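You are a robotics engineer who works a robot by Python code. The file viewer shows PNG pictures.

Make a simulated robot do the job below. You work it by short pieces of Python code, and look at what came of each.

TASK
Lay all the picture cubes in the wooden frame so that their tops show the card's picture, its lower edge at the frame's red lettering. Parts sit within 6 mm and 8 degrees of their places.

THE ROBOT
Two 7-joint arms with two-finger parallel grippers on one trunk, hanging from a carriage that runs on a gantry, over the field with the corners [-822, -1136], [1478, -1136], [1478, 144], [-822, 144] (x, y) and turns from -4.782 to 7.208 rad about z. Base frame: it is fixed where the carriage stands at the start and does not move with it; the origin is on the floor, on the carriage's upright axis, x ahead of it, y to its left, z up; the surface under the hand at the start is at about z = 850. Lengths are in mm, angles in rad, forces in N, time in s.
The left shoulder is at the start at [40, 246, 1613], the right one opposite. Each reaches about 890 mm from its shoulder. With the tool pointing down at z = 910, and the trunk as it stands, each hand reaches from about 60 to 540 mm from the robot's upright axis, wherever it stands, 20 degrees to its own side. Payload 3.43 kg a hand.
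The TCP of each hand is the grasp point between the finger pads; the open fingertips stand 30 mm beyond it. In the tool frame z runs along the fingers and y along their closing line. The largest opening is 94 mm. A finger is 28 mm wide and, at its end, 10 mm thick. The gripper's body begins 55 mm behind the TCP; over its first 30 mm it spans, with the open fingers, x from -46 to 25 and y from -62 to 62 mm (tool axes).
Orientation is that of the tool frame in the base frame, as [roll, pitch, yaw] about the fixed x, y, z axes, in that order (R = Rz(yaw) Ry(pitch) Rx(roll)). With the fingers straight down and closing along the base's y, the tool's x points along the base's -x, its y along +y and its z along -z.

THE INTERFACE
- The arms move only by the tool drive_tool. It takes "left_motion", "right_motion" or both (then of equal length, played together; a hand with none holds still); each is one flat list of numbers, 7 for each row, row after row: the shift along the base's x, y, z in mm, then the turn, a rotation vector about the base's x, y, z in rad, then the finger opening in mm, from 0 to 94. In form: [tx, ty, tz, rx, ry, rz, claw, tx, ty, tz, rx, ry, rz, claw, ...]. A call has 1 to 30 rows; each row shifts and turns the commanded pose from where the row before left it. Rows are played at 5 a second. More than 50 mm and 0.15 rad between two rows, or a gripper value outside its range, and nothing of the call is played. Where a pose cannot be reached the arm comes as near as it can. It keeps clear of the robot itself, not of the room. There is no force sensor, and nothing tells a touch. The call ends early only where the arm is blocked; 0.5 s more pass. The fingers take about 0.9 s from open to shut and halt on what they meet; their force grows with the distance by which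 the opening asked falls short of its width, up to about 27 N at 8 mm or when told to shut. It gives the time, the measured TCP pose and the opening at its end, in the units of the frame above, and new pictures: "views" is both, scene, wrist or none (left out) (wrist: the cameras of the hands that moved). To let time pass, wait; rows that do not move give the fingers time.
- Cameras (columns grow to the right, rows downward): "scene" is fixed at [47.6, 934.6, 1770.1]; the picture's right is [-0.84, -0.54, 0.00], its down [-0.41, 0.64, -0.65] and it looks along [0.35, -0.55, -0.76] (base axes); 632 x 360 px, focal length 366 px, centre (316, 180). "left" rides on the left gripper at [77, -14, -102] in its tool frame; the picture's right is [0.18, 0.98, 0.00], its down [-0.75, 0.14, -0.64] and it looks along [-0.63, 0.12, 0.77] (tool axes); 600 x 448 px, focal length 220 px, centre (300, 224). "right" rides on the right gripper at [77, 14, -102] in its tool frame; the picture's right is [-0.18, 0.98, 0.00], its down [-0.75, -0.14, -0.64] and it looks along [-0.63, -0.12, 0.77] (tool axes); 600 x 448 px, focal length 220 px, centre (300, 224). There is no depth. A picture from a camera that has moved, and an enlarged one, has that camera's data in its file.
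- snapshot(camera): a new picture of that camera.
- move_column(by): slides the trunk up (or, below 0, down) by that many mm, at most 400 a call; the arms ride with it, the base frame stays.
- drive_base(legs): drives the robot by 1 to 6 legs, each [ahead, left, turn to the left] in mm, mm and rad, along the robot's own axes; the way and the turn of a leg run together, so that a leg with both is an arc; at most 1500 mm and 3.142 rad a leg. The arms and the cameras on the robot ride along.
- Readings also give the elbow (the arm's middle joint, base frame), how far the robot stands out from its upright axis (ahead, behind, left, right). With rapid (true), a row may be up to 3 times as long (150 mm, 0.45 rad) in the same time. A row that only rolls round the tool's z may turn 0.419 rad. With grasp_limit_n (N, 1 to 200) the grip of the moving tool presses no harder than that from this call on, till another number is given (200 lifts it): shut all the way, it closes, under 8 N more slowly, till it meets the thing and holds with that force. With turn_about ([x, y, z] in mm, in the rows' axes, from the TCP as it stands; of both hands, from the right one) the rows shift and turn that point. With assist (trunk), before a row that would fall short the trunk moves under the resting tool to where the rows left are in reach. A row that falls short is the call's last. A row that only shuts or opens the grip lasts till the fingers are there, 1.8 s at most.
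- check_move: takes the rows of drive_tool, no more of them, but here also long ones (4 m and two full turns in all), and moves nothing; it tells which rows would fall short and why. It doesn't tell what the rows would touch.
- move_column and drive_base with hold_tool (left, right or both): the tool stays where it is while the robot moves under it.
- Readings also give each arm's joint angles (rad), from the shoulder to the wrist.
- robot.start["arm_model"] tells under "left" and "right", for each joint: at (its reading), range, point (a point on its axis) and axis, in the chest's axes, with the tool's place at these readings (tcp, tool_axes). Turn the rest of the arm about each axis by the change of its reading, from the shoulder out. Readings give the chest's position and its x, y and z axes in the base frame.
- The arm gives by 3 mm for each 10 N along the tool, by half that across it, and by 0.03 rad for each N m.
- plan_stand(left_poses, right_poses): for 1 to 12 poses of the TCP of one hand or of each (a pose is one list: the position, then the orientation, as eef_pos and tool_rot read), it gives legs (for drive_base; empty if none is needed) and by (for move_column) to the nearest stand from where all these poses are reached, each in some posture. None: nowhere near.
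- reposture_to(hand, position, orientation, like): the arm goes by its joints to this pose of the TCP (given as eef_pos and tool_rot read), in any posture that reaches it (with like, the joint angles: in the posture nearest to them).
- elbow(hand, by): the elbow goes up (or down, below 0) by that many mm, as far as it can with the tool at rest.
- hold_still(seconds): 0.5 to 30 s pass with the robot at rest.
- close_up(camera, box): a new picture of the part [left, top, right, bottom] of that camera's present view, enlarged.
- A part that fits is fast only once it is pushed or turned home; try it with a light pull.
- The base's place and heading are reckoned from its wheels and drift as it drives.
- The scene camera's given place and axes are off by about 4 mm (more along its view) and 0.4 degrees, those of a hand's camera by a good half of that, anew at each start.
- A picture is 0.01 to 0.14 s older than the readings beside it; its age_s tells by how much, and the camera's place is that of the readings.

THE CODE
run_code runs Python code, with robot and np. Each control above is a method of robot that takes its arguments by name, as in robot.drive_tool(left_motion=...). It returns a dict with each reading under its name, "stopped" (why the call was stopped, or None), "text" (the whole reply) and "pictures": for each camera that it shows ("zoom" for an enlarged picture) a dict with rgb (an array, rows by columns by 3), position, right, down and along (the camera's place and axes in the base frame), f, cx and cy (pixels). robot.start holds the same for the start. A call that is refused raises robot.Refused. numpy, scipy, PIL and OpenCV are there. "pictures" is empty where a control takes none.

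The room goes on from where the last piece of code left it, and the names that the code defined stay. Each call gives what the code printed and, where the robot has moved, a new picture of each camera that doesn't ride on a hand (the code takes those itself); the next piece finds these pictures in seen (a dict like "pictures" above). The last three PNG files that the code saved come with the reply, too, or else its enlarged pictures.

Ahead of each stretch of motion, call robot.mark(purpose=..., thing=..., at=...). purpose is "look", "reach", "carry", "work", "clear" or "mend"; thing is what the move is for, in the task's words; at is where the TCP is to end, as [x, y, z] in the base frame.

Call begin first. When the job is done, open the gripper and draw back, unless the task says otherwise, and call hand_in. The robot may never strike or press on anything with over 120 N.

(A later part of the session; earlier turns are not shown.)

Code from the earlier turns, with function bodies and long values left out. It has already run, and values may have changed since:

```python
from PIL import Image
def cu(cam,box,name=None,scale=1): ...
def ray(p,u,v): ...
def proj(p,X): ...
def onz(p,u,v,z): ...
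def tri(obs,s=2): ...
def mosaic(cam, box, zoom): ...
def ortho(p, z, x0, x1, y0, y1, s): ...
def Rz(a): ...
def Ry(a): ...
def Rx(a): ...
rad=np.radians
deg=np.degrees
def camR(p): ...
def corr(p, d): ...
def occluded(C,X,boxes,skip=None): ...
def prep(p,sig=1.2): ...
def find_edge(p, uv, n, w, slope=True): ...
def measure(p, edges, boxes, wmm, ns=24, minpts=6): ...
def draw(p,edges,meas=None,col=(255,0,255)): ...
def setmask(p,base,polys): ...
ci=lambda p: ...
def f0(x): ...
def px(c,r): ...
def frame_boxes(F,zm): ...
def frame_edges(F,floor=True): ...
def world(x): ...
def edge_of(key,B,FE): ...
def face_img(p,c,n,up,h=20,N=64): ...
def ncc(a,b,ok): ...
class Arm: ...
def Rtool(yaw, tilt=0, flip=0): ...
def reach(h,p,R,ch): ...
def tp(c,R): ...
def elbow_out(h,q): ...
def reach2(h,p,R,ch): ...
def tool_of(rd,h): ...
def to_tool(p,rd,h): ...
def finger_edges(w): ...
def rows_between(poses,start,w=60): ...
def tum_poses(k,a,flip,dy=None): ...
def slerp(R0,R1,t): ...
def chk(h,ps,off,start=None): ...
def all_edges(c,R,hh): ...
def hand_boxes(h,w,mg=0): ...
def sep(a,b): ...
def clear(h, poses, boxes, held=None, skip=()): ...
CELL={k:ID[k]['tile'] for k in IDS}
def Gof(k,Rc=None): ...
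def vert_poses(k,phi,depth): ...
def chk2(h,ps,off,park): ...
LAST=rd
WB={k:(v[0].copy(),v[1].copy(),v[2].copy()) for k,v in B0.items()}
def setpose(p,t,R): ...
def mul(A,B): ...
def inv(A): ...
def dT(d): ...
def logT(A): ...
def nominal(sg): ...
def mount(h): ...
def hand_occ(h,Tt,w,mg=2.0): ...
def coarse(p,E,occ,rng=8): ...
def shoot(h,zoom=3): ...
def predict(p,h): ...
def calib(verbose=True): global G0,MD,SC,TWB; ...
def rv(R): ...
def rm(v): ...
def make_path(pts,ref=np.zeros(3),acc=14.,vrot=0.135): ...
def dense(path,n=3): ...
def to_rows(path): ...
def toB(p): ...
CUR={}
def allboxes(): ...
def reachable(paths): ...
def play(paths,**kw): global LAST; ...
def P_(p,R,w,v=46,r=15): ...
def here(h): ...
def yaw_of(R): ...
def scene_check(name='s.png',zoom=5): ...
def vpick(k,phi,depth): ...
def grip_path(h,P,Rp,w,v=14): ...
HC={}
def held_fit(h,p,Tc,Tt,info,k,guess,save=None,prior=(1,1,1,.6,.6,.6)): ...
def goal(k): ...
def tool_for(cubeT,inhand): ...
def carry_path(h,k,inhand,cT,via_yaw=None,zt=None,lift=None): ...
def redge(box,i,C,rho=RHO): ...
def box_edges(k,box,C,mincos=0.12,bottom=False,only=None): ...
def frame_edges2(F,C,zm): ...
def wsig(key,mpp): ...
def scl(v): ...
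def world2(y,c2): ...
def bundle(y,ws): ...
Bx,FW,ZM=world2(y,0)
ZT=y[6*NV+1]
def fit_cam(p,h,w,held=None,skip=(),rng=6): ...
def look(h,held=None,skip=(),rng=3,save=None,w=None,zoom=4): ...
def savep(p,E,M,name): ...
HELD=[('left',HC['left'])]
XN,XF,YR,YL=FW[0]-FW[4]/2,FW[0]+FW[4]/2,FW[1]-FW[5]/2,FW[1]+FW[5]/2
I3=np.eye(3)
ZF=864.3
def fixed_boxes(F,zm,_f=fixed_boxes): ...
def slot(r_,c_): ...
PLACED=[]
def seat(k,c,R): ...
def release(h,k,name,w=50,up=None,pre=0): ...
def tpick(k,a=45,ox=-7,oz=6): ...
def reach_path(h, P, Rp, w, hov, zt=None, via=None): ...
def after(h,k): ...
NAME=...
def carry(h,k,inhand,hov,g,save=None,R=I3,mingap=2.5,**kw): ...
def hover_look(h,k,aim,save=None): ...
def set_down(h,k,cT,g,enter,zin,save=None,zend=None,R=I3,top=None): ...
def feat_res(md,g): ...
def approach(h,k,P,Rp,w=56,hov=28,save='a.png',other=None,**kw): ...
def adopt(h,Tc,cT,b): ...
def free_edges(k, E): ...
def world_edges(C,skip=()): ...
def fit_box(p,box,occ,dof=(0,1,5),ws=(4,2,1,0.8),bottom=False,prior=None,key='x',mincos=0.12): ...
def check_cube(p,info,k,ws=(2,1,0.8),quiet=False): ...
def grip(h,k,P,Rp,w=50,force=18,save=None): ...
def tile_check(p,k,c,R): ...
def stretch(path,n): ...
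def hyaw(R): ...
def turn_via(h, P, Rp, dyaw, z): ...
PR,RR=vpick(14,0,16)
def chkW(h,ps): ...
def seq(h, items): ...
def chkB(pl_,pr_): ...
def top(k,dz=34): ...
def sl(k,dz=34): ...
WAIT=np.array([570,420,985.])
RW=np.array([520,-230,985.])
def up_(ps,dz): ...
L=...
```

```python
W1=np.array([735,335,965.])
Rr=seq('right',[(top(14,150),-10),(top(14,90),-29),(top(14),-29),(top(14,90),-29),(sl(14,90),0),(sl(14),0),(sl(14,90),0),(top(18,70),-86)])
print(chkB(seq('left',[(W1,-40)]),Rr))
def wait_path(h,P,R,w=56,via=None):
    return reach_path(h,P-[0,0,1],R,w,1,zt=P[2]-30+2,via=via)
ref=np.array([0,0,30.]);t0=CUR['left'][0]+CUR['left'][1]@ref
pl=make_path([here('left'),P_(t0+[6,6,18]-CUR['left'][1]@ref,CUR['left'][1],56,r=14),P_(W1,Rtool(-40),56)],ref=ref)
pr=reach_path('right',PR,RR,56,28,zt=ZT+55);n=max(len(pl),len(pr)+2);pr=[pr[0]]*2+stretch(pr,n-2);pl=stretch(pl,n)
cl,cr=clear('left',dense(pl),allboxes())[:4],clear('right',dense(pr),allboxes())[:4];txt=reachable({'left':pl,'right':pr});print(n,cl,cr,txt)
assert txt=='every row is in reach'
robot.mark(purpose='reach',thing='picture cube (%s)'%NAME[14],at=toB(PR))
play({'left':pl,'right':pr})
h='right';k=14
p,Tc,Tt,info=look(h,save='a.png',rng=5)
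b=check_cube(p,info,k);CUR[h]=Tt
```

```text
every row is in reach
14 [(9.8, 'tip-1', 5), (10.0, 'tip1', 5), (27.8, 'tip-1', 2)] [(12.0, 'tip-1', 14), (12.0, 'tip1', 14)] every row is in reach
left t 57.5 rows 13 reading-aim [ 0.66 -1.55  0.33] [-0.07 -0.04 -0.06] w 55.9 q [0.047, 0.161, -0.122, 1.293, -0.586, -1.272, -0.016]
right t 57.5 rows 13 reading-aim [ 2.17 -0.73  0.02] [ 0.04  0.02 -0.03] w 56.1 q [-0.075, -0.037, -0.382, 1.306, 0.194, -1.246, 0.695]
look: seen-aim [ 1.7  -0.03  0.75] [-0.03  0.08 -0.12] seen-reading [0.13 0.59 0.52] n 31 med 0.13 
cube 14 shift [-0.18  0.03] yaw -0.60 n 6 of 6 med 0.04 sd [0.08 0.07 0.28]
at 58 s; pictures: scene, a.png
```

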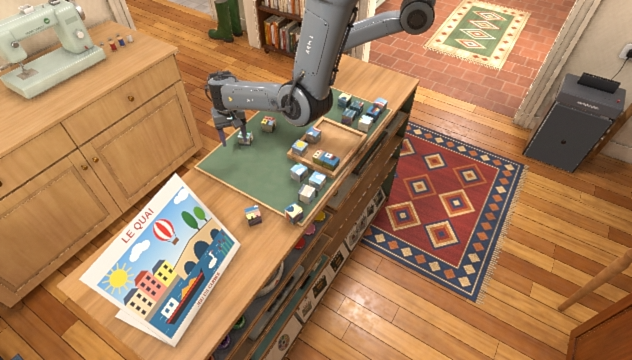

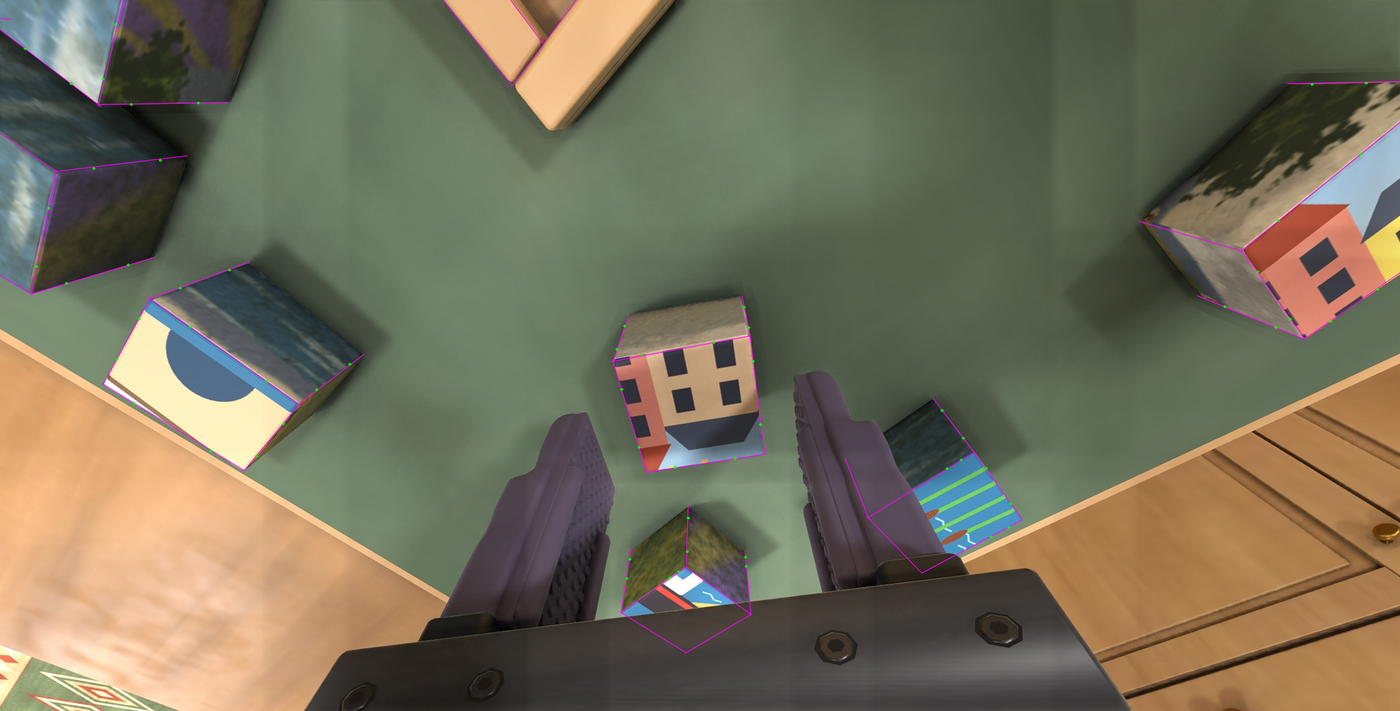

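```python
WB[14]=b
P,Rp=vpick(14,0,17)
inhand=grip(h,14,P,Rp,force=18)
def room(k,at=None,but=()):
    # free span for the centre of an upright, square cube at cell k, from laid cubes and walls
    c0=slot(*CELL[k])[:2] if at is None else np.array(at[:2]);lo=np.array([XN+20,YR+20]);hi=np.array([XF-20,YL-20]);who=[['wall','wall'],['wall','wall']]
    for j in PLACED:
        if j==k or j in but: continue
        c,R,_=WB[j];e=20*(abs(R[0,0])+abs(R[0,1]));d=c[:2]-c0
        for ax in(0,1):
            if abs(d[1-ax])<30 and 25<abs(d[ax])<60:
                if d[ax]>0 and c[ax]-e-20<hi[ax]: hi[ax]=c[ax]-e-20;who[ax][1]=j
                if d[ax]<0 and c[ax]+e+20>lo[ax]: lo[ax]=c[ax]+e+20;who[ax][0]=j
    print('room x %.1f..%.1f'%(lo[0],hi[0]),who[0],' y %.1f..%.1f'%(lo[1],hi[1]),who[1]);return lo,hi
lo,hi=room(14)
g=np.array([(lo[0]+hi[0])/2,hi[1]-0.1,ZF+20]);hov=np.r_[g[0],g[1]-2,ZF+40+5+20]
p,Tc,Tt,info,cT,b=carry(h,14,inhand,hov,g,save='a.png',zt=ZF+40+20+22)
for j in(1,5):
    bb=check_cube(p,info,j)
```

```text
grip [(5.0, 'tip-1', 14), (5.0, 'tip1', 14), (9.0, 'fin-1', 14), (9.0, 'fin1', 14), (23.0, 'tip-1', 'mat'), (23.0, 'tip1', 'mat')]
right t 60.6 rows 5 reading-aim [ 1.19 -1.19 -0.88] [0.04 0.16 0.23] w 39.0 q [-0.04, -0.063, -0.358, 1.171, 0.178, -1.152, 0.698]
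look: seen-aim [ 0.06  0.47 -0.01] [0.05 0.2  0.06] seen-reading [-1.1  -0.08  1.05] n 16 med 0.08 
gripped: cube moved [0.63 0.34] 0.33 n 6 med 0.06 in tool [-0.67  0.19 32.99] width 39.0
room x 524.1..526.7 [1, 5]  y 41.6..207.0 ['wall', 'wall']
carry 13 [(5.0, 'held', 5), (5.0, 'held', 1), (22.0, 'held', 2), (22.9, 'tip-1', 'mat'), (22.9, 'tip1', 'mat'), (27.9, 'tip-1', 5)] every row is in reach
right t 63.5 rows 12 reading-aim [ 0.03 -0.81 -0.78] [ 0.16 -0.43  0.27] w 39.0 q [-0.056, -0.086, -1.105, 1.264, 0.347, -1.299, 0.766]
look: seen-aim [-0.31 -1.27  0.09] [-0.02 -0.36  0.12] seen-reading [1.11 0.68 0.47] n 40 med 0.09 
held: moved [ 0.19  0.08 -0.36] [ 0.29 -0.08  0.01] n 6 med 0.05 in tool [-0.86  0.28 33.35]
cube - aim [-0.1  -1.28  0.09] [-0.02 -0.36  0.12] | refit [ 0.09 -1.2  -0.27] [ 0.27 -0.43  0.13]
cube 1 shift [-0.14 -0.01] yaw -0.28 n 3 of 3 med 0.16 sd [0.17 0.14 0.57]
cube 5 NOT SEEN
at 63 s; pictures: scene, a.png
```

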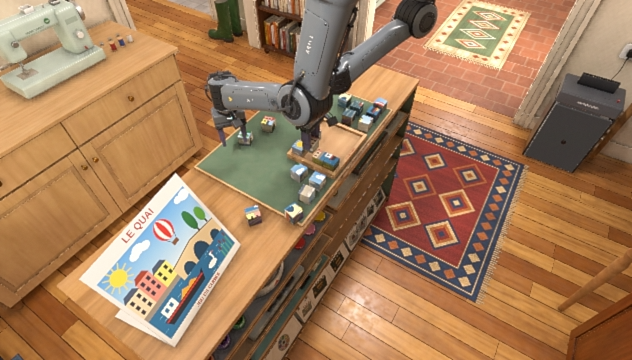

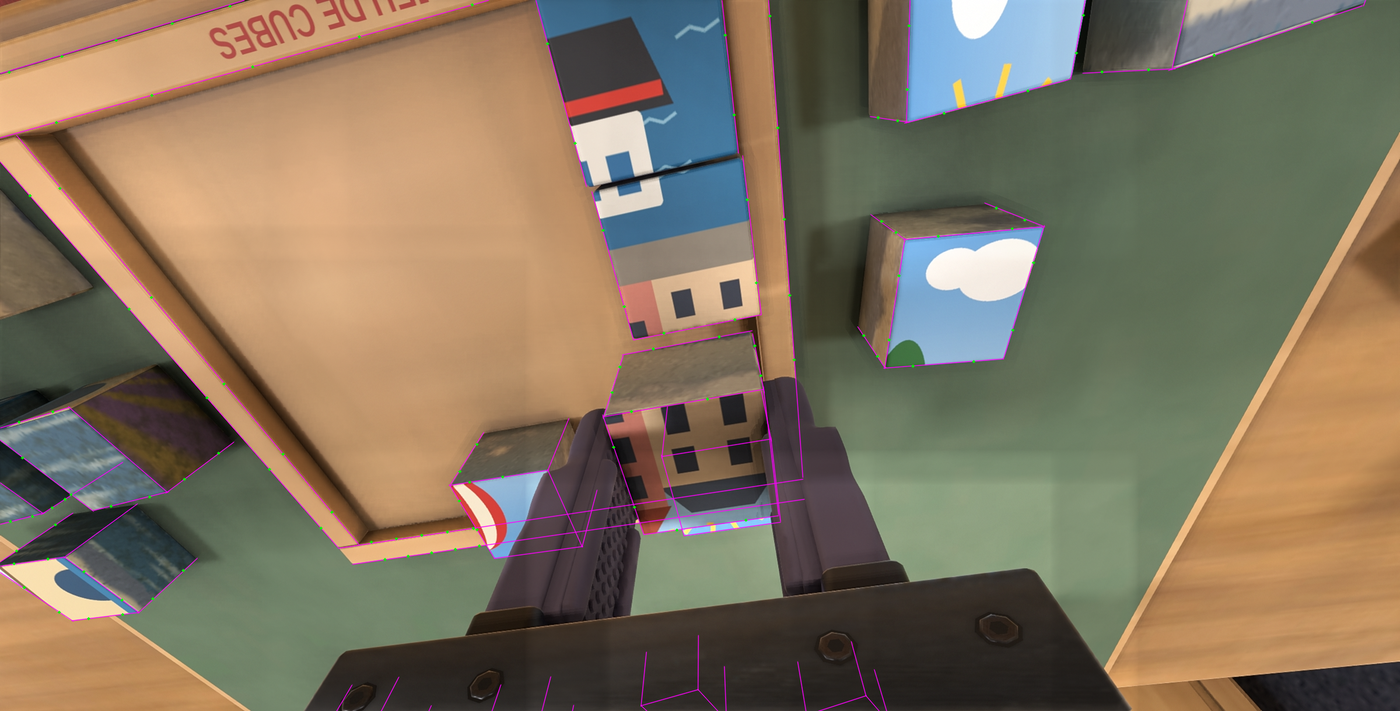

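```python
def mixed(h,Tc,cT,b,a=0.5):
    cT=(cT[0]*(1-a)+b[0]*a,cT[1]);HC[h]=mul(inv(Tc),cT);return cT
cT=mixed(h,Tc,cT,b)
p,Tc,Tt,info,cT,b=set_down(h,14,cT,g,g[:2]+[0,-2.2],FW[3]-4,save='a.png',top=ZF+40+1.5)
```

```text
down 10 [(0.0, 'held', 'floor'), (0.1, 'held', 'fL'), (1.3, 'held', 1), (1.3, 'held', 5), (6.6, 'tip-1', 1), (6.7, 'tip1', 1), (8.0, 'tip-1', 5)]
right t 65.7 rows 9 reading-aim [-0.63 -0.4   0.03] [0.22 0.15 0.2 ] w 39.0 q [-0.024, -0.145, -1.059, 1.052, 0.211, -1.161, 0.866]
look: seen-aim [-0.24  0.09  0.57] [0.16 0.26 0.08] seen-reading [-0.19 -0.61  0.17] n 33 med 0.09 
held: moved [ 0.05 -0.1   0.59] [ 0.11 -5.05  0.08] n 3 med 0.02 in tool [-0.82  0.14 32.58]
cube - aim [-0.39  0.18  0.56] [0.16 0.26 0.08] | refit [-0.34  0.08  1.15] [ 0.27 -4.79  0.17]
at 66 s; pictures: scene, a.png
```

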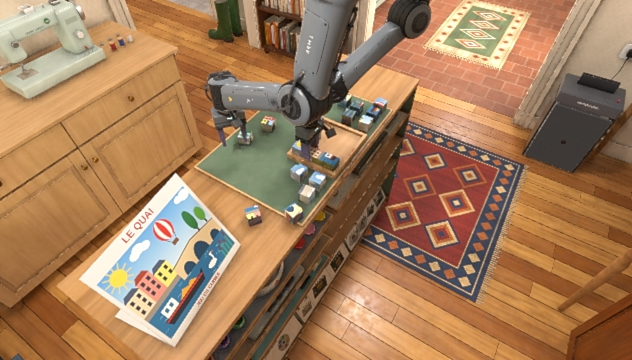

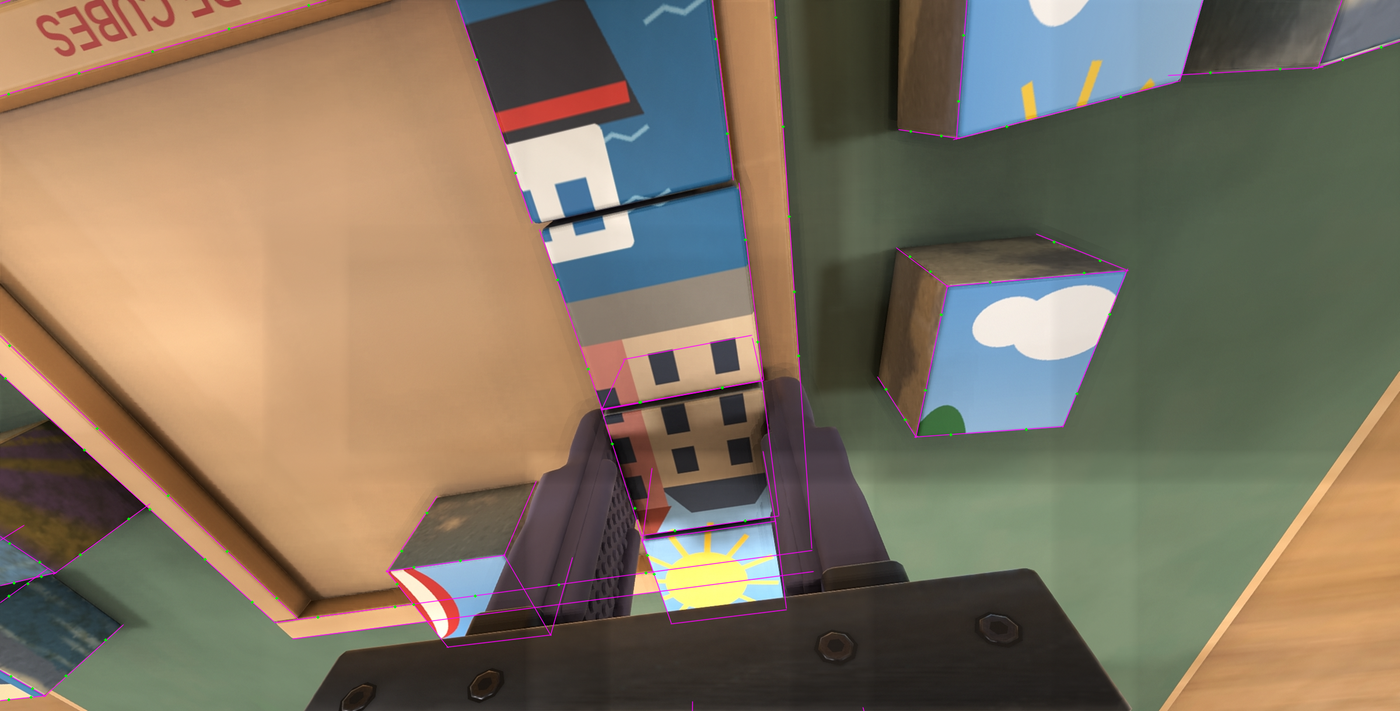

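```python
seat(14,cT[0],cT[1])
release(h,14,NAME[14])
after(h,14)
s=calib()
def approach2(h,k,P,Rp,o,po,w=56,hov=28,save='a.png',delay=0,**kw):
    path=reach_path(h,P,Rp,w,hov,**kw);n=max(len(path)+delay,len(po))
    path=[path[0]]*delay+stretch(path,n-delay);po=stretch(po,n)
    c_=clear(h,dense(path),allboxes());c2=clear(o,dense(po),allboxes());paths={h:path,o:po}
    txt=reachable(paths);print('reach',n,c_[:4],c2[:4],txt)
    assert txt=='every row is in reach' and (not c_ or c_[0][0]>3) and (not c2 or c2[0][0]>3)
    robot.mark(purpose='reach',thing='picture cube (%s)'%NAME[k],at=toB(P))
    play(paths)
    return arrive(h,k,save)
def arrive(h,k,save='a.png'):
    p,Tc,Tt,info=look(h,save=save)
    b=check_cube(p,info,k);CUR[h]=Tt
    assert b is not None and np.linalg.norm(b[0]-WB[k][0])<1.6
    WB[k]=b
    return p,Tc,Tt,info
PR,RR=vpick(18,90,7);po=reach_path('right',PR,RR,52,22)
P,Rp=vpick(10,90,17)
approach2('left',10,P,Rp,'right',po)
h='left';P,Rp=vpick(10,90,17)
inhand=grip(h,10,P,Rp,force=18)
```

```text
release [(4.7, 'tip1', 14), (5.2, 'tip-1', 14), (6.1, 'tip-1', 1)]
right t 67.4 rows 5 reading-aim [ 0.09  0.73 -0.51] [ 0.06 -0.11  0.12] w 50.1 q [-0.038, -0.106, -1.084, 1.18, 0.239, -1.25, 0.853]
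look: seen-aim [0.27 0.39 0.08] [ 0.07 -0.04  0.01] seen-reading [-1.44  0.09  0.71] n 39 med 0.09 
cube 14 shift [ 0.   -0.08] yaw 0.00 n 2 of 2 med 0.13 sd [0.6  0.16 0.5 ]
placed 14 (1, 0) [525.02 207.05] yaw 0.09 off grid [-0.23  0.53] walls far 42.0 near 82.7 left -0.0 right 165.4
MD {'left': array([ 0.57,  0.56, -2.  ,  0.13, -0.07,  0.12]), 'right': array([ 1.34,  0.5 ,  2.25,  0.08, -0.14, -0.06])} G [ 23.83 -64.04  21.63  39.38  13.62  28.36] W [ 2.36 -1.06 -4.2  -0.05 -0.07  0.02 -0.11  0.43 -0.05] scale -0.0009 cost 61.4 241
reach 12 [(11.0, 'tip-1', 10), (11.0, 'tip1', 10)] [(10.0, 'tip-1', 14), (10.2, 'tip1', 14), (10.4, 'tip1', 1), (11.3, 'tip-1', 1)] every row is in reach
left t 70.8 rows 11 reading-aim [-0.27 -0.61 -0.95] [ 0.14 -0.11 -0.47] w 55.9 q [0.298, 0.035, -0.646, 0.956, -0.494, -1.133, -0.216]
right t 70.8 rows 11 reading-aim [-1.37  1.12 -2.83] [-0.09 -0.01 -0.33] w 52.0 q [-0.454, 0.457, -0.77, 1.738, 0.044, -1.108, 0.766]
look: seen-aim [-0.64  0.55 -0.06] [ 0.18 -0.09 -0.29] seen-reading [-0.51 -0.5  -0.29] n 25 med 0.08 
cube 10 shift [-0.04 -0.03] yaw -0.76 n 6 of 6 med 0.06 sd [0.09 0.1  0.38]
grip [(5.0, 'tip-1', 10), (5.0, 'tip1', 10), (9.0, 'fin-1', 10), (9.0, 'fin1', 10), (23.0, 'tip-1', 'mat'), (23.0, 'tip1', 'mat')]
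left t 73.3 rows 5 reading-aim [ 1.8  -1.    0.45] [ 0.03 -0.14 -0.22] w 39.0 q [0.351, 0.0, -0.695, 0.785, -0.429, -1.019, -0.262]
look: seen-aim [ 0.69 -0.53  0.12] [ 0.11 -0.04 -0.09] seen-reading [ 0.68  0.74 -0.43] n 13 med 0.04 {np.str_('2'): 0.41}
gripped: cube moved [ 0.48 -0.03] -0.40 n 6 med 0.09 in tool [ 0.48 -0.11 33.12] width 39.0
at 73 s; pictures: scene, a.png
```

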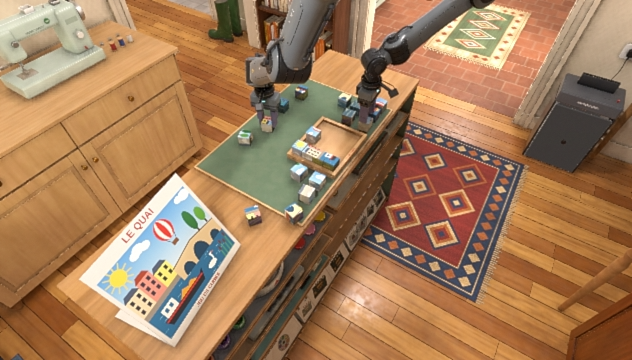

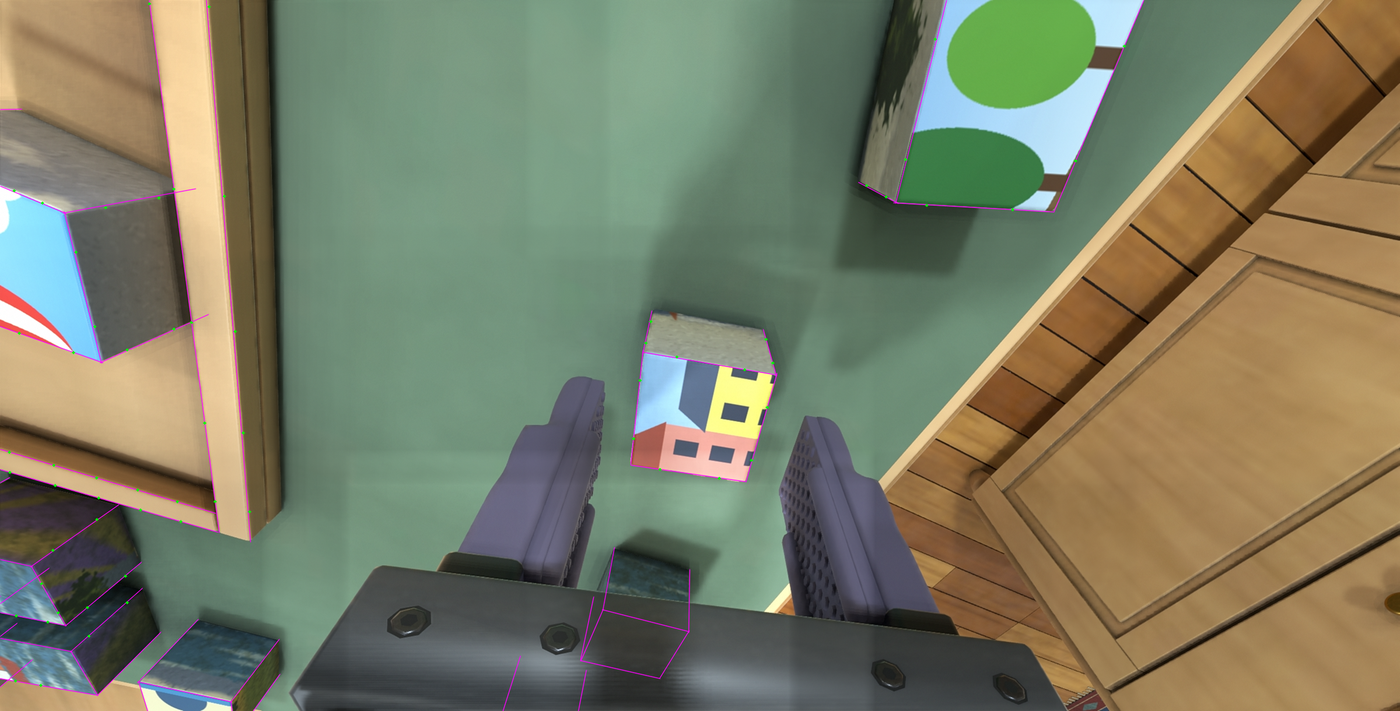

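```python
lo,hi=room(10)
g=np.array([525.9,hi[1]+0.1,ZF+20]);hov=np.r_[525,g[1]-2.5,ZF+40+5+20]
p,Tc,Tt,info,cT,b=carry(h,10,inhand,hov,g,save='a.png',zt=ZF+40+20+22)
tile_check(p,10,*b)
```

```text
room x 442.4..567.0 ['wall', 'wall']  y 41.6..167.0 ['wall', 14]
carry 29 [(5.0, 'held', 2), (5.0, 'held', 5), (5.0, 'held', 14), (5.0, 'held', 1), (23.1, 'tip-1', 'mat'), (23.1, 'tip1', 'mat')] every row is in reach
left t 79.3 rows 28 reading-aim [ 1.67 -0.33 -0.73] [ 0.21 -0.05  0.16] w 39.0 q [-0.428, -0.054, -0.592, 1.606, 0.771, -1.168, 1.386]
look: seen-aim [ 0.88 -0.58 -0.51] [0.22 0.04 0.24] seen-reading [-0.37 -0.2  -0.43] n 24 med 0.08 
held: moved [-0.18  0.36 -0.44] [0.55 0.25 0.25] n 6 med 0.03 in tool [ 0.12  0.07 33.56]
cube - aim [ 0.87 -0.45 -0.51] [0.22 0.04 0.24] | refit [ 0.68 -0.09 -0.95] [0.78 0.28 0.48]
tile match by quarter turns [0.67, -0.05, -0.06, -0.16]
at 79 s; pictures: scene, a.png
```

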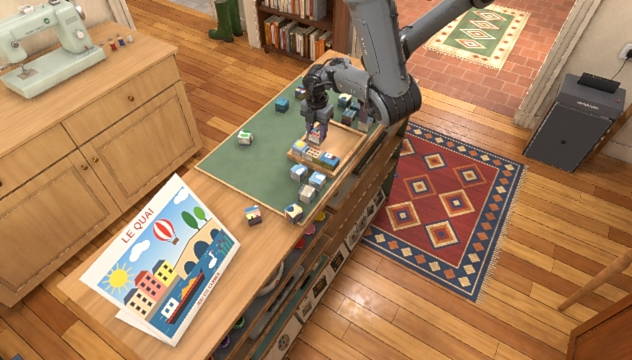

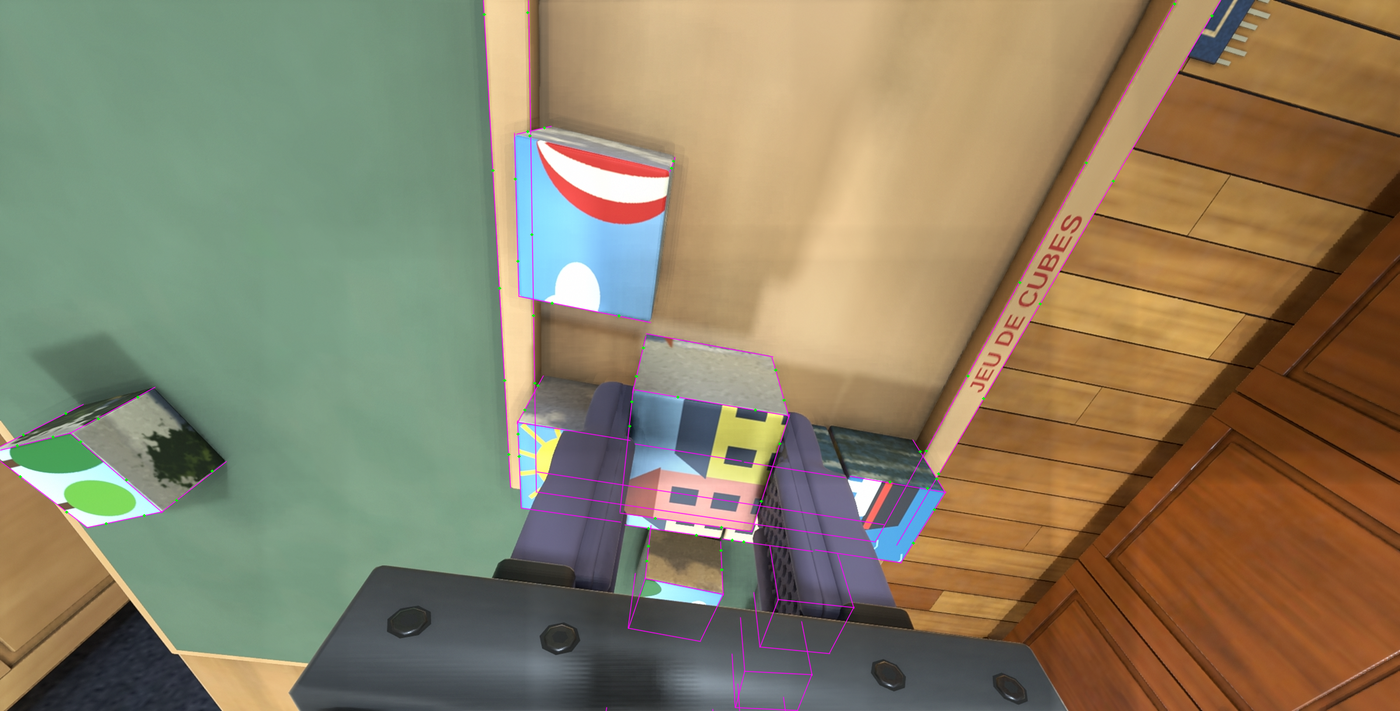

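```python
def set_down(h,k,cT,g,enter,zin,save=None,zend=None,R=I3,top=None):
    inhand=mul(inv(CUR[h]),cT);zend=g[2] if zend is None else zend
    T_=lambda c,**kw: P_(*tool_for((np.array(c,float),R),inhand),0,**kw)
    pts=[here(h)]
    if top is not None: pts.append(T_(np.r_[enter,top+20],v=4,r=1))
    pts+=[T_(np.r_[enter,zin+20],v=11,r=2)]
    z2=max(zend+2.0,min(zin+20-1,zend+4))
    if np.linalg.norm(np.array(enter)-g[:2])>0.3: pts.append(T_(np.r_[g[:2],z2],v=9 if zin+20-z2>8 else 4,r=1.5))
    pts.append(T_(np.r_[g[:2],zend],v=5))
    path=make_path(pts,ref=inhand[0],acc=6)
    return run_down(h,k,path,inhand,np.r_[g[:2],zend],save)
def run_down(h,k,path,inhand,aim,save):
    c_=clear(h,dense(path),allboxes(),held=inhand);txt=reachable({h:path});print('down',len(path),c_[:8],txt)
    assert all(c[0]>0.5 for c in c_ if c[1]!='held') and txt=='every row is in reach'
    play({h:path})
    p,Tc,Tt,info=look(h,held=HC[h]);cT=mul(Tc,HC[h]);CUR[h]=Tt
    print('cube - aim',cT[0]-aim,deg(rv(cT[1])))
    if save: savep(p,info['E']+box_edges('x',cT+(np.full(3,20.),),Tc[0]),info['M'],save)
    return p,Tc,Tt,info,cT
cT=mixed(h,Tc,cT,b)
p,Tc,Tt,info,cT=set_down(h,10,cT,g,np.array([525.2,g[1]-2.2]),ZF+9,save='a.png',top=ZF+40+1.5)
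assert abs(cT[0][2]-g[2])<1.3
seat(10,*cT)
release(h,10,NAME[10])
p,Tc,Tt,info=after(h,10)
```

```text
down 9 [(-0.1, 'held', 14), (-0.0, 'held', 'floor'), (0.9, 'held', 5), (1.4, 'held', 1), (1.5, 'held', 2), (5.6, 'tip-1', 14), (5.6, 'tip1', 14), (9.3, 'fin-1', 14)] every row is in reach
left t 81.1 rows 8 reading-aim [-1.16 -0.19 -0.46] [-0.07 -0.11 -0.36] w 39.0 q [-0.422, -0.127, -0.461, 1.454, 0.597, -1.038, 1.428]
look: seen-aim [-1.29 -0.5   1.07] [ 0.05 -0.19 -0.22] seen-reading [-1.13 -0.17  0.14] n 19 med 0.09 
cube - aim [-1.18 -0.47  1.07] [ 0.05 -0.19 -0.22]
release [(4.9, 'tip-1', 5), (4.9, 'tip-1', 10), (5.0, 'tip1', 10)]
left t 82.8 rows 4 reading-aim [-0.01  0.43 -2.13] [-0.12  0.08 -0.14] w 50.0 q [-0.436, -0.086, -0.524, 1.545, 0.668, -1.107, 1.414]
look: seen-aim [ 0.33 -0.2  -2.27] [-0.07  0.07  0.03] seen-reading [-0.07 -1.57  0.33] n 19 med 0.08 
cube 10 shift [ 0.37 -0.61] yaw 0.56 n 4 of 5 med 0.07 sd [0.08 0.13 0.44]
placed 10 (1, 1) [525.09 166.04] yaw 0.35 off grid [-0.16  0.62] walls far 41.9 near 82.7 left 41.0 right 124.4
at 83 s; pictures: scene, a.png
```

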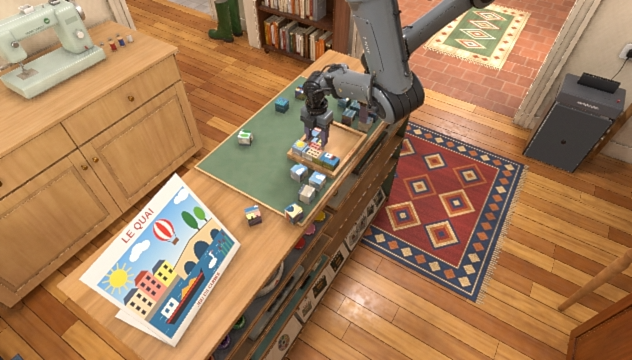

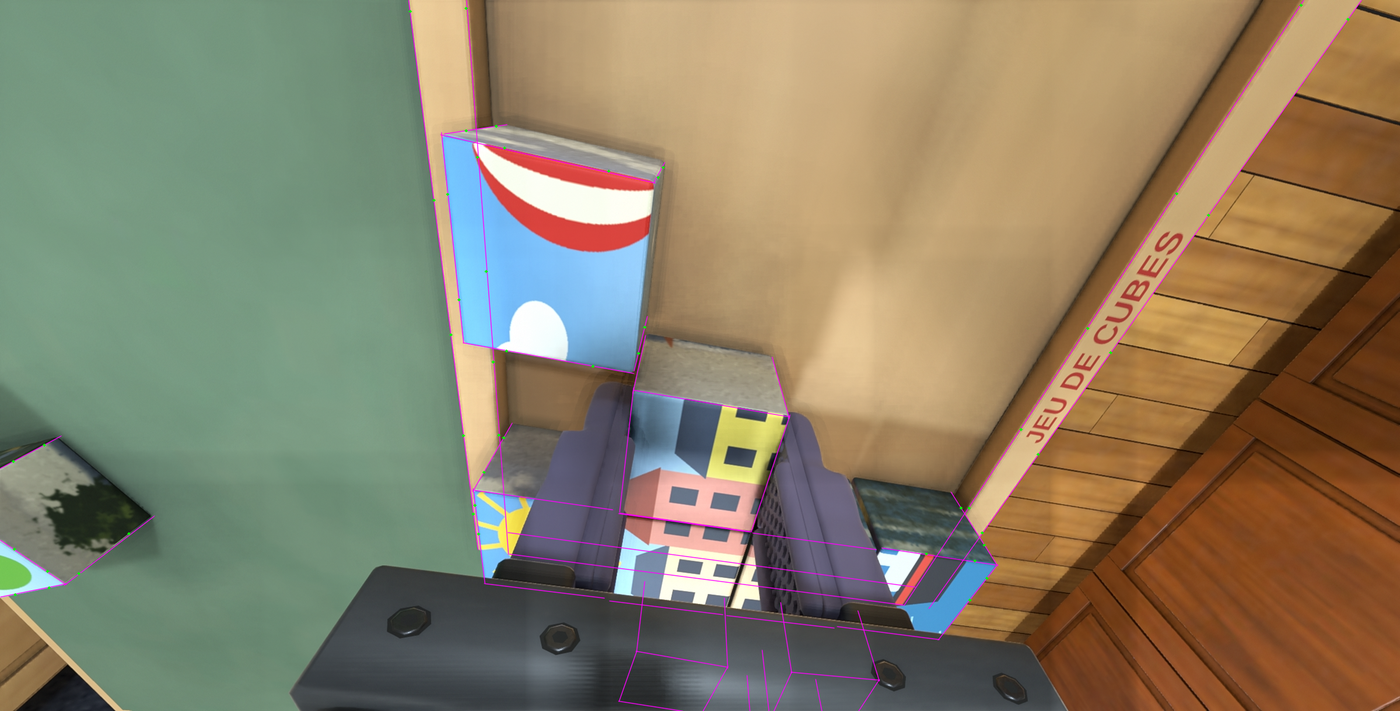

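```python
def carry_path(h,k,inhand,cT,via_yaw=None,zt=None,lift=None):
    c0,R0=mul(CUR[h],inhand);zt=zt or max(ZF+40+20+24,cT[0][2]+24)
    pts=[here(h)];A=tool_for((np.r_[c0[:2],zt],R0),inhand);pts.append(P_(*A,0,v=35,r=24))
    if via_yaw is not None:
        Rm=Rz(rad(via_yaw/2))@slerp(R0,Rz(-rad(via_yaw))@cT[1],0.5)
        pts.append(P_(*tool_for((np.r_[(c0[:2]+cT[0][:2])/2,zt],Rm),inhand),0))
    pts.append(P_(*tool_for((np.r_[cT[0][:2],zt],cT[1]),inhand),0,r=min(20,zt-cT[0][2]-12)))
    pts.append(P_(*tool_for(cT,inhand),0,v=16))
    return make_path(pts,ref=inhand[0])
def grip(h,k,P,Rp,w=50,force=18,save=None,other=None):
    path=grip_path(h,P,Rp,w)
    c_=clear(h,dense(path[:-1]),allboxes());print('grip',c_[:6])
    assert c_==[] or c_[0][0]>1.5
    paths={h:path}
    if other:
        o,po=other;n=max(len(po),len(path)-1);po=stretch(po,n);paths={h:stretch(path[:-1],n)+[path[-1]],o:po+[po[-1]]}
        c2=clear(o,dense(po),allboxes());print('other',c2[:3]);assert not c2 or c2[0][0]>3
    txt=reachable(paths);assert txt=='every row is in reach',txt
    play(paths,grasp_limit_n=force)
    p,Tc,Tt,info=look(h,skip=(k,),rng=2)
    occ={j:v for j,v in info['occ'].items() if j!=k};occ.update(hand_occ(h,Tt,LAST[h+'_width']+1.5,0.3))
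    b,i2=fit_box(p,WB[k],occ,ws=(2,1,0.8),bottom=True,prior=np.array([1,1,1,1,1,1.5]))
    if b is None: b=WB[k];i2['med']=9
    HC[h]=mul(inv(Tc),b[:2]);ih=mul(inv(Tt),b[:2])
    print('gripped: cube moved',(b[0]-WB[k][0])[:2],'%.2f'%deg(rv(b[1]@WB[k][1].T))[2],'n',i2['n'],'med %.2f'%i2['med'],'in tool',ih[0],'width',LAST[h+'_width'])
    if save: savep(p,info['E']+i2['E'],info['M']+i2['M'],save)
    if i2['n']>=5 and i2['med']<0.12 and Tt[1][2,2]<-0.95: HELD.append((h,HC[h]))
    CUR[h]=Tt;WB[k]=b
    assert 36.5<LAST[h+'_width']<41
    return ih
def leave(h,P,R,w=56,via=None):
    ref=np.array([0,0,30.]);t0=CUR[h][0]+CUR[h][1]@ref;d=(P-t0)[:2];d=d/np.linalg.norm(d)*8
    pts=[here(h),P_(t0+np.r_[d,14]-CUR[h][1]@ref,CUR[h][1],w,r=12)]
    for v in(via or []): pts.append(P_(np.array(v[0])-v[1]@ref,v[1],w,r=40))
    return make_path(pts+[P_(P,R,w)],ref=ref)
h='right';arrive(h,18)
po=leave('left',np.array([535,385,965.]),Rtool(84),52)
P,Rp=vpick(18,90,7.5)
robot.mark(purpose='reach',thing='picture cube (%s)'%NAME[18],at=toB(P))
inhand=grip(h,18,P,Rp,w=48,force=18,save='b.png',other=('left',po))
```

```text
look: seen-aim [-0.87  0.25 -1.12] [ 0.02  0.38 -0.32] seen-reading [1.18 0.35 0.64] n 29 med 0.07 {np.str_('16'): 0.5}
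cube 18 shift [-0.05  0.01] yaw -0.25 n 6 of 6 med 0.05 sd [0.1  0.07 0.28]
grip [(4.0, 'tip-1', 18), (4.0, 'tip1', 18), (5.7, 'tip-1', 19), (14.3, 'tip1', 'fR'), (16.1, 'tip1', 'fN'), (18.5, 'fin-1', 18)]
other [(7.7, 'tip1', 1), (7.7, 'tip1', 10), (8.8, 'tip-1', 5)]
right t 86.0 rows 10 reading-aim [0.39 0.1  1.77] [-0.21 -0.71  0.6 ] w 39.2 q [-0.424, 0.438, -0.792, 1.658, 0.061, -1.054, 0.754]
left t 86.0 rows 10 reading-aim [-1.28  0.62  0.6 ] [-0.1   0.03 -0.12] w 52.2 q [-0.546, -0.148, 0.209, 1.794, 0.042, -1.23, 1.173]
look: seen-aim [0.23 0.52 0.94] [-0.16 -0.4   0.46] seen-reading [0.85 0.1  0.35] n 21 med 0.08 {np.str_('17'): 0.38}
gripped: cube moved [0.06 0.29] -0.01 n 7 med 0.07 in tool [ 0.47 -0.08 43.44] width 39.2
at 86 s; pictures: scene, a.png, b.png
```

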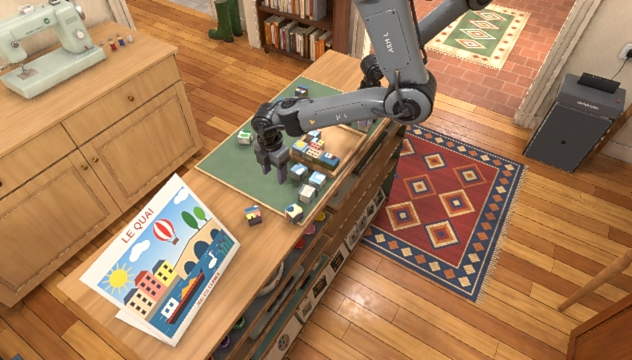

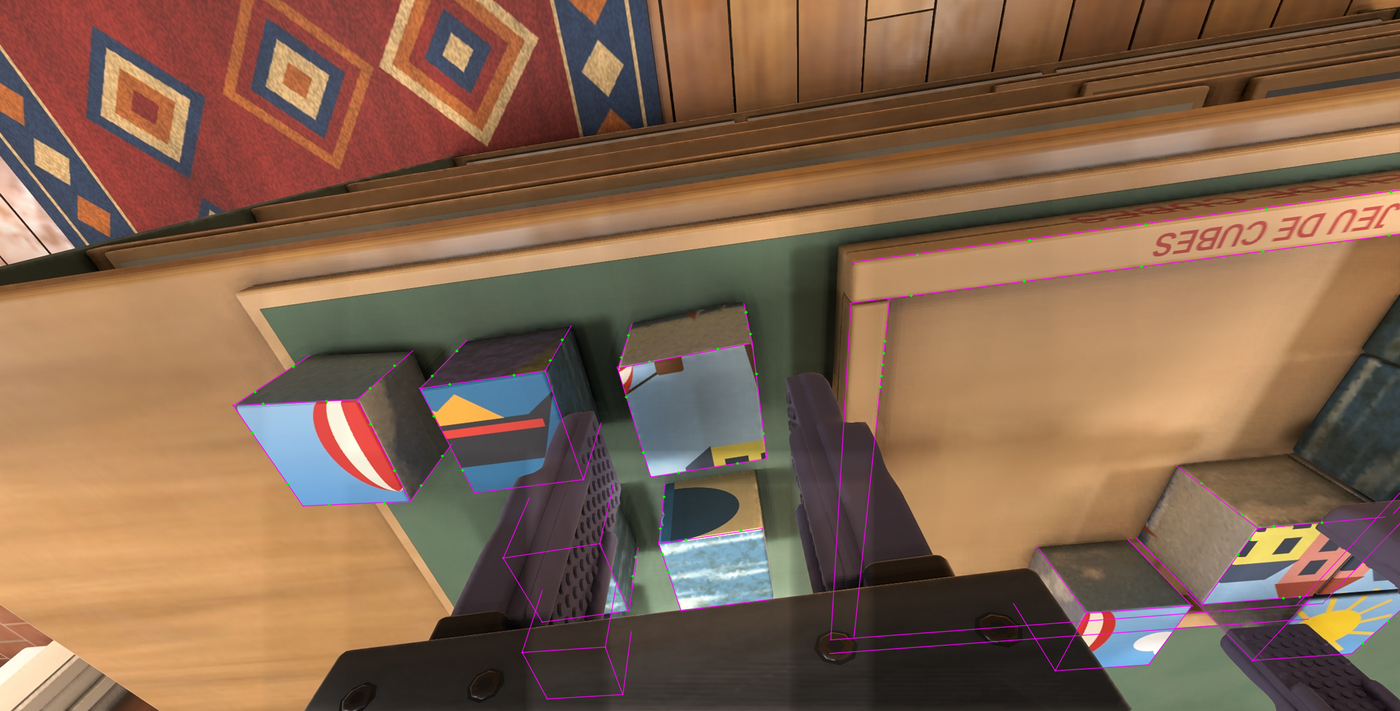

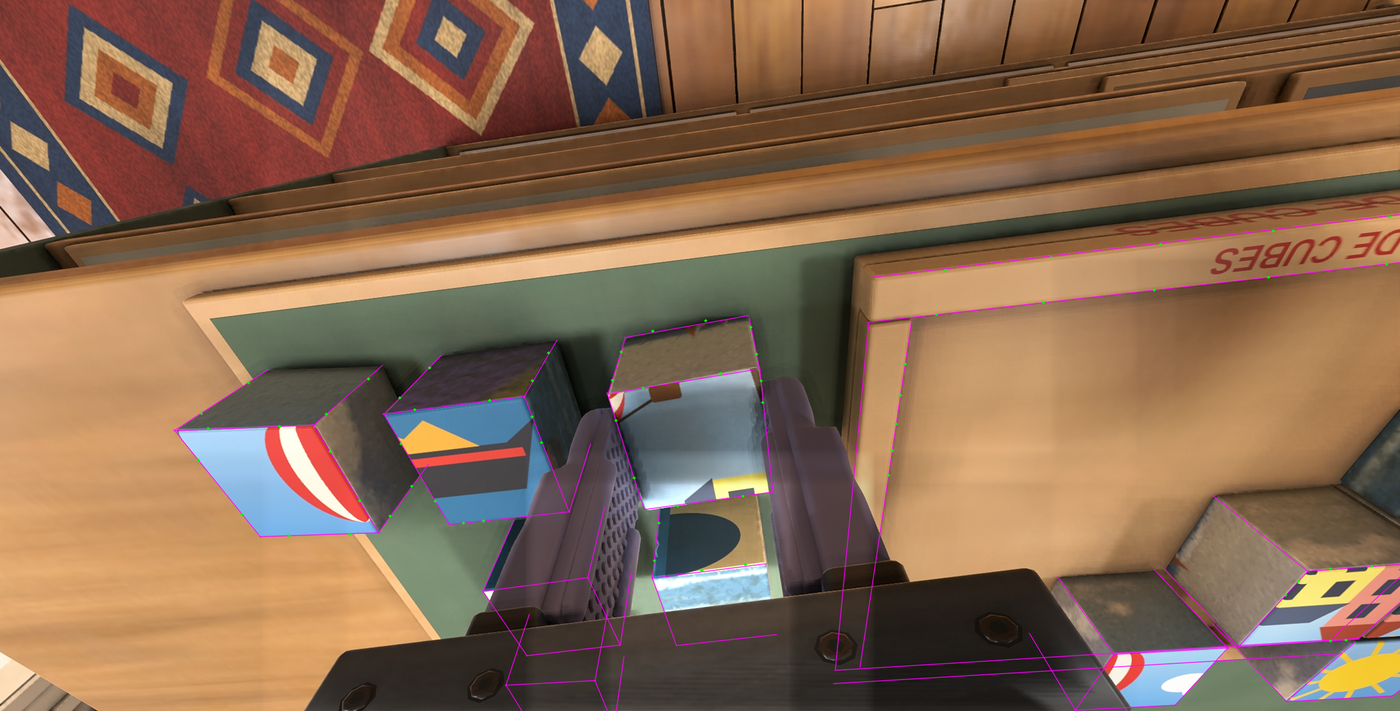

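```python
lo,hi=room(18)
depth=50-inhand[0][2]
g=np.array([525.2,hi[1]+0.3,ZF+20]);hov=np.r_[hi[0]-2.3,hi[1]-2.3,ZF+40+4+20]
p,Tc,Tt,info,cT,b=carry(h,18,inhand,hov,g,save='a.png')
tile_check(p,18,*b)
for j in(2,10):
    bb=check_cube(p,info,j)
```

```text
room x 442.4..524.6 ['wall', 2]  y 41.6..125.9 ['wall', 10]
carry 19 [(4.0, 'held', 2), (4.0, 'held', 10), (21.2, 'held', 19), (24.5, 'fin-1', 19), (26.5, 'held', 16), (27.9, 'held', 17)] every row is in reach
right t 89.9 rows 18 reading-aim [ 0.36 -0.87 -0.83] [ 0.25 -0.09 -0.06] w 39.2 q [0.038, 0.206, -1.087, 1.513, -0.518, -1.302, 0.017]
look: seen-aim [ 1.21 -1.76 -0.73] [ 0.37 -0.01 -0.26] seen-reading [ 0.24 -0.45  1.01] n 15 med 0.13 
held: moved [-0.17  0.08  0.06] [ 0.53 -0.41  0.72] n 6 med 0.04 in tool [ 0.4   0.09 43.38]
cube - aim [ 1.21 -1.48 -0.73] [ 0.37 -0.01 -0.26] | refit [ 1.04 -1.41 -0.67] [ 0.91 -0.41  0.46]
tile match by quarter turns [0.56, 0.21, 0.14, -0.0]
cube 2 shift [0.08 0.07] yaw -0.29 n 4 of 7 med 0.05 sd [0.14 0.11 0.25]
cube 10 NOT SEEN
at 90 s; pictures: scene, a.png
```

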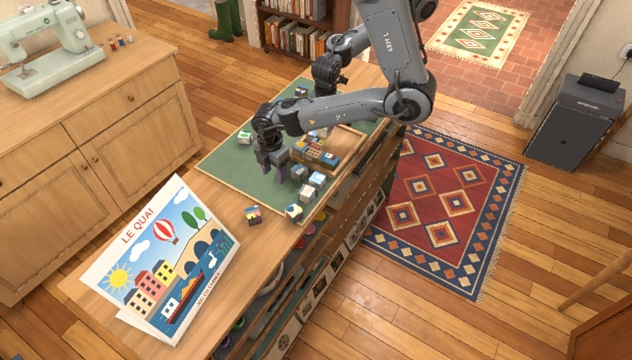

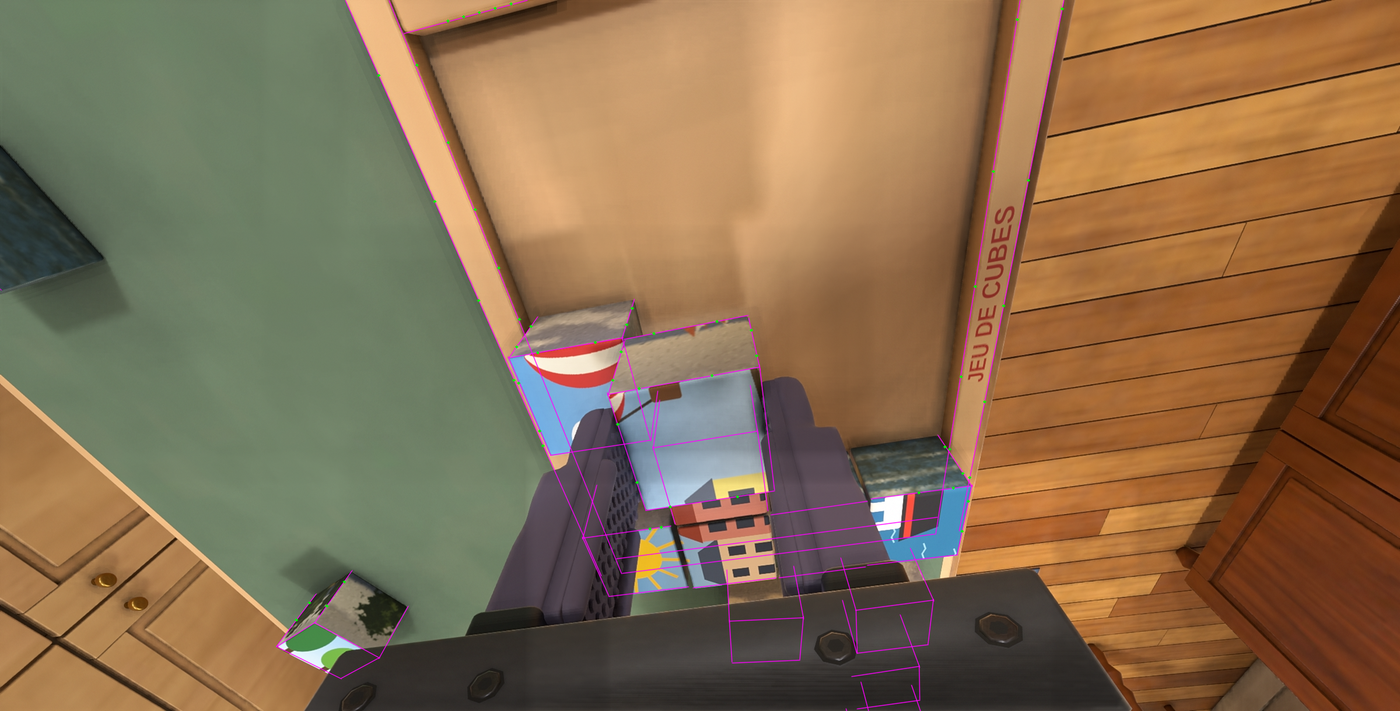

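```python
def down_via(h,k,cT,wps,save=None):
    # wps: (x, y, height of the cube's bottom over the floor, speed)
    inhand=mul(inv(CUR[h]),cT)
    pts=[here(h)]+[P_(*tool_for((np.array([x_,y_,ZF+20+z_]),I3),inhand),0,v=v_,r=1.0) for x_,y_,z_,v_ in wps]
    path=make_path(pts,ref=inhand[0],acc=6)
    return run_down(h,k,path,inhand,np.array([wps[-1][0],wps[-1][1],ZF+20+wps[-1][2]]),save)
cT=mixed(h,Tc,cT,b);depth=50-mul(inv(Tt),cT)[0][2];print(depth)
p,Tc,Tt,info,cT=down_via(h,18,cT,[(522.4,123.5,41.5,4),(522.4,123.5,17,11),(526.3,124.5,depth+5,3),(525.2,126.3,depth+1.5,2.5)],save='a.png')
bb=check_cube(p,info,2)
print('tips over the tops',(Tt[0]+Tt[1]@[0,0,30])[2]-ZF-40)
```

```text
6.587652439426165
down 10 [(-1.5, 'held', 2), (-0.4, 'held', 10), (5.4, 'tip-1', 10), (5.4, 'tip1', 10), (8.0, 'tip-1', 2), (8.1, 'held', 'floor'), (18.0, 'held', 'mat'), (18.5, 'tip1', 2)] every row is in reach
right t 91.9 rows 9 reading-aim [-1.15  0.76  0.51] [-0.32 -0.21  0.34] w 39.2 q [0.099, 0.176, -1.18, 1.37, -0.442, -1.204, 0.009]
look: seen-aim [-2.21  0.7   1.57] [-0.11 -0.59  0.22] seen-reading [-0.85  0.06  0.45] n 11 med 0.07 
cube - aim [-1.76  0.61  1.57] [-0.11 -0.59  0.22]
cube 2 shift [0.67 0.3 ] yaw 0.19 n 4 of 7 med 0.06 sd [0.12 0.1  0.24]
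tips over the tops 3.0748896782960173
at 92 s; pictures: scene, a.png
```

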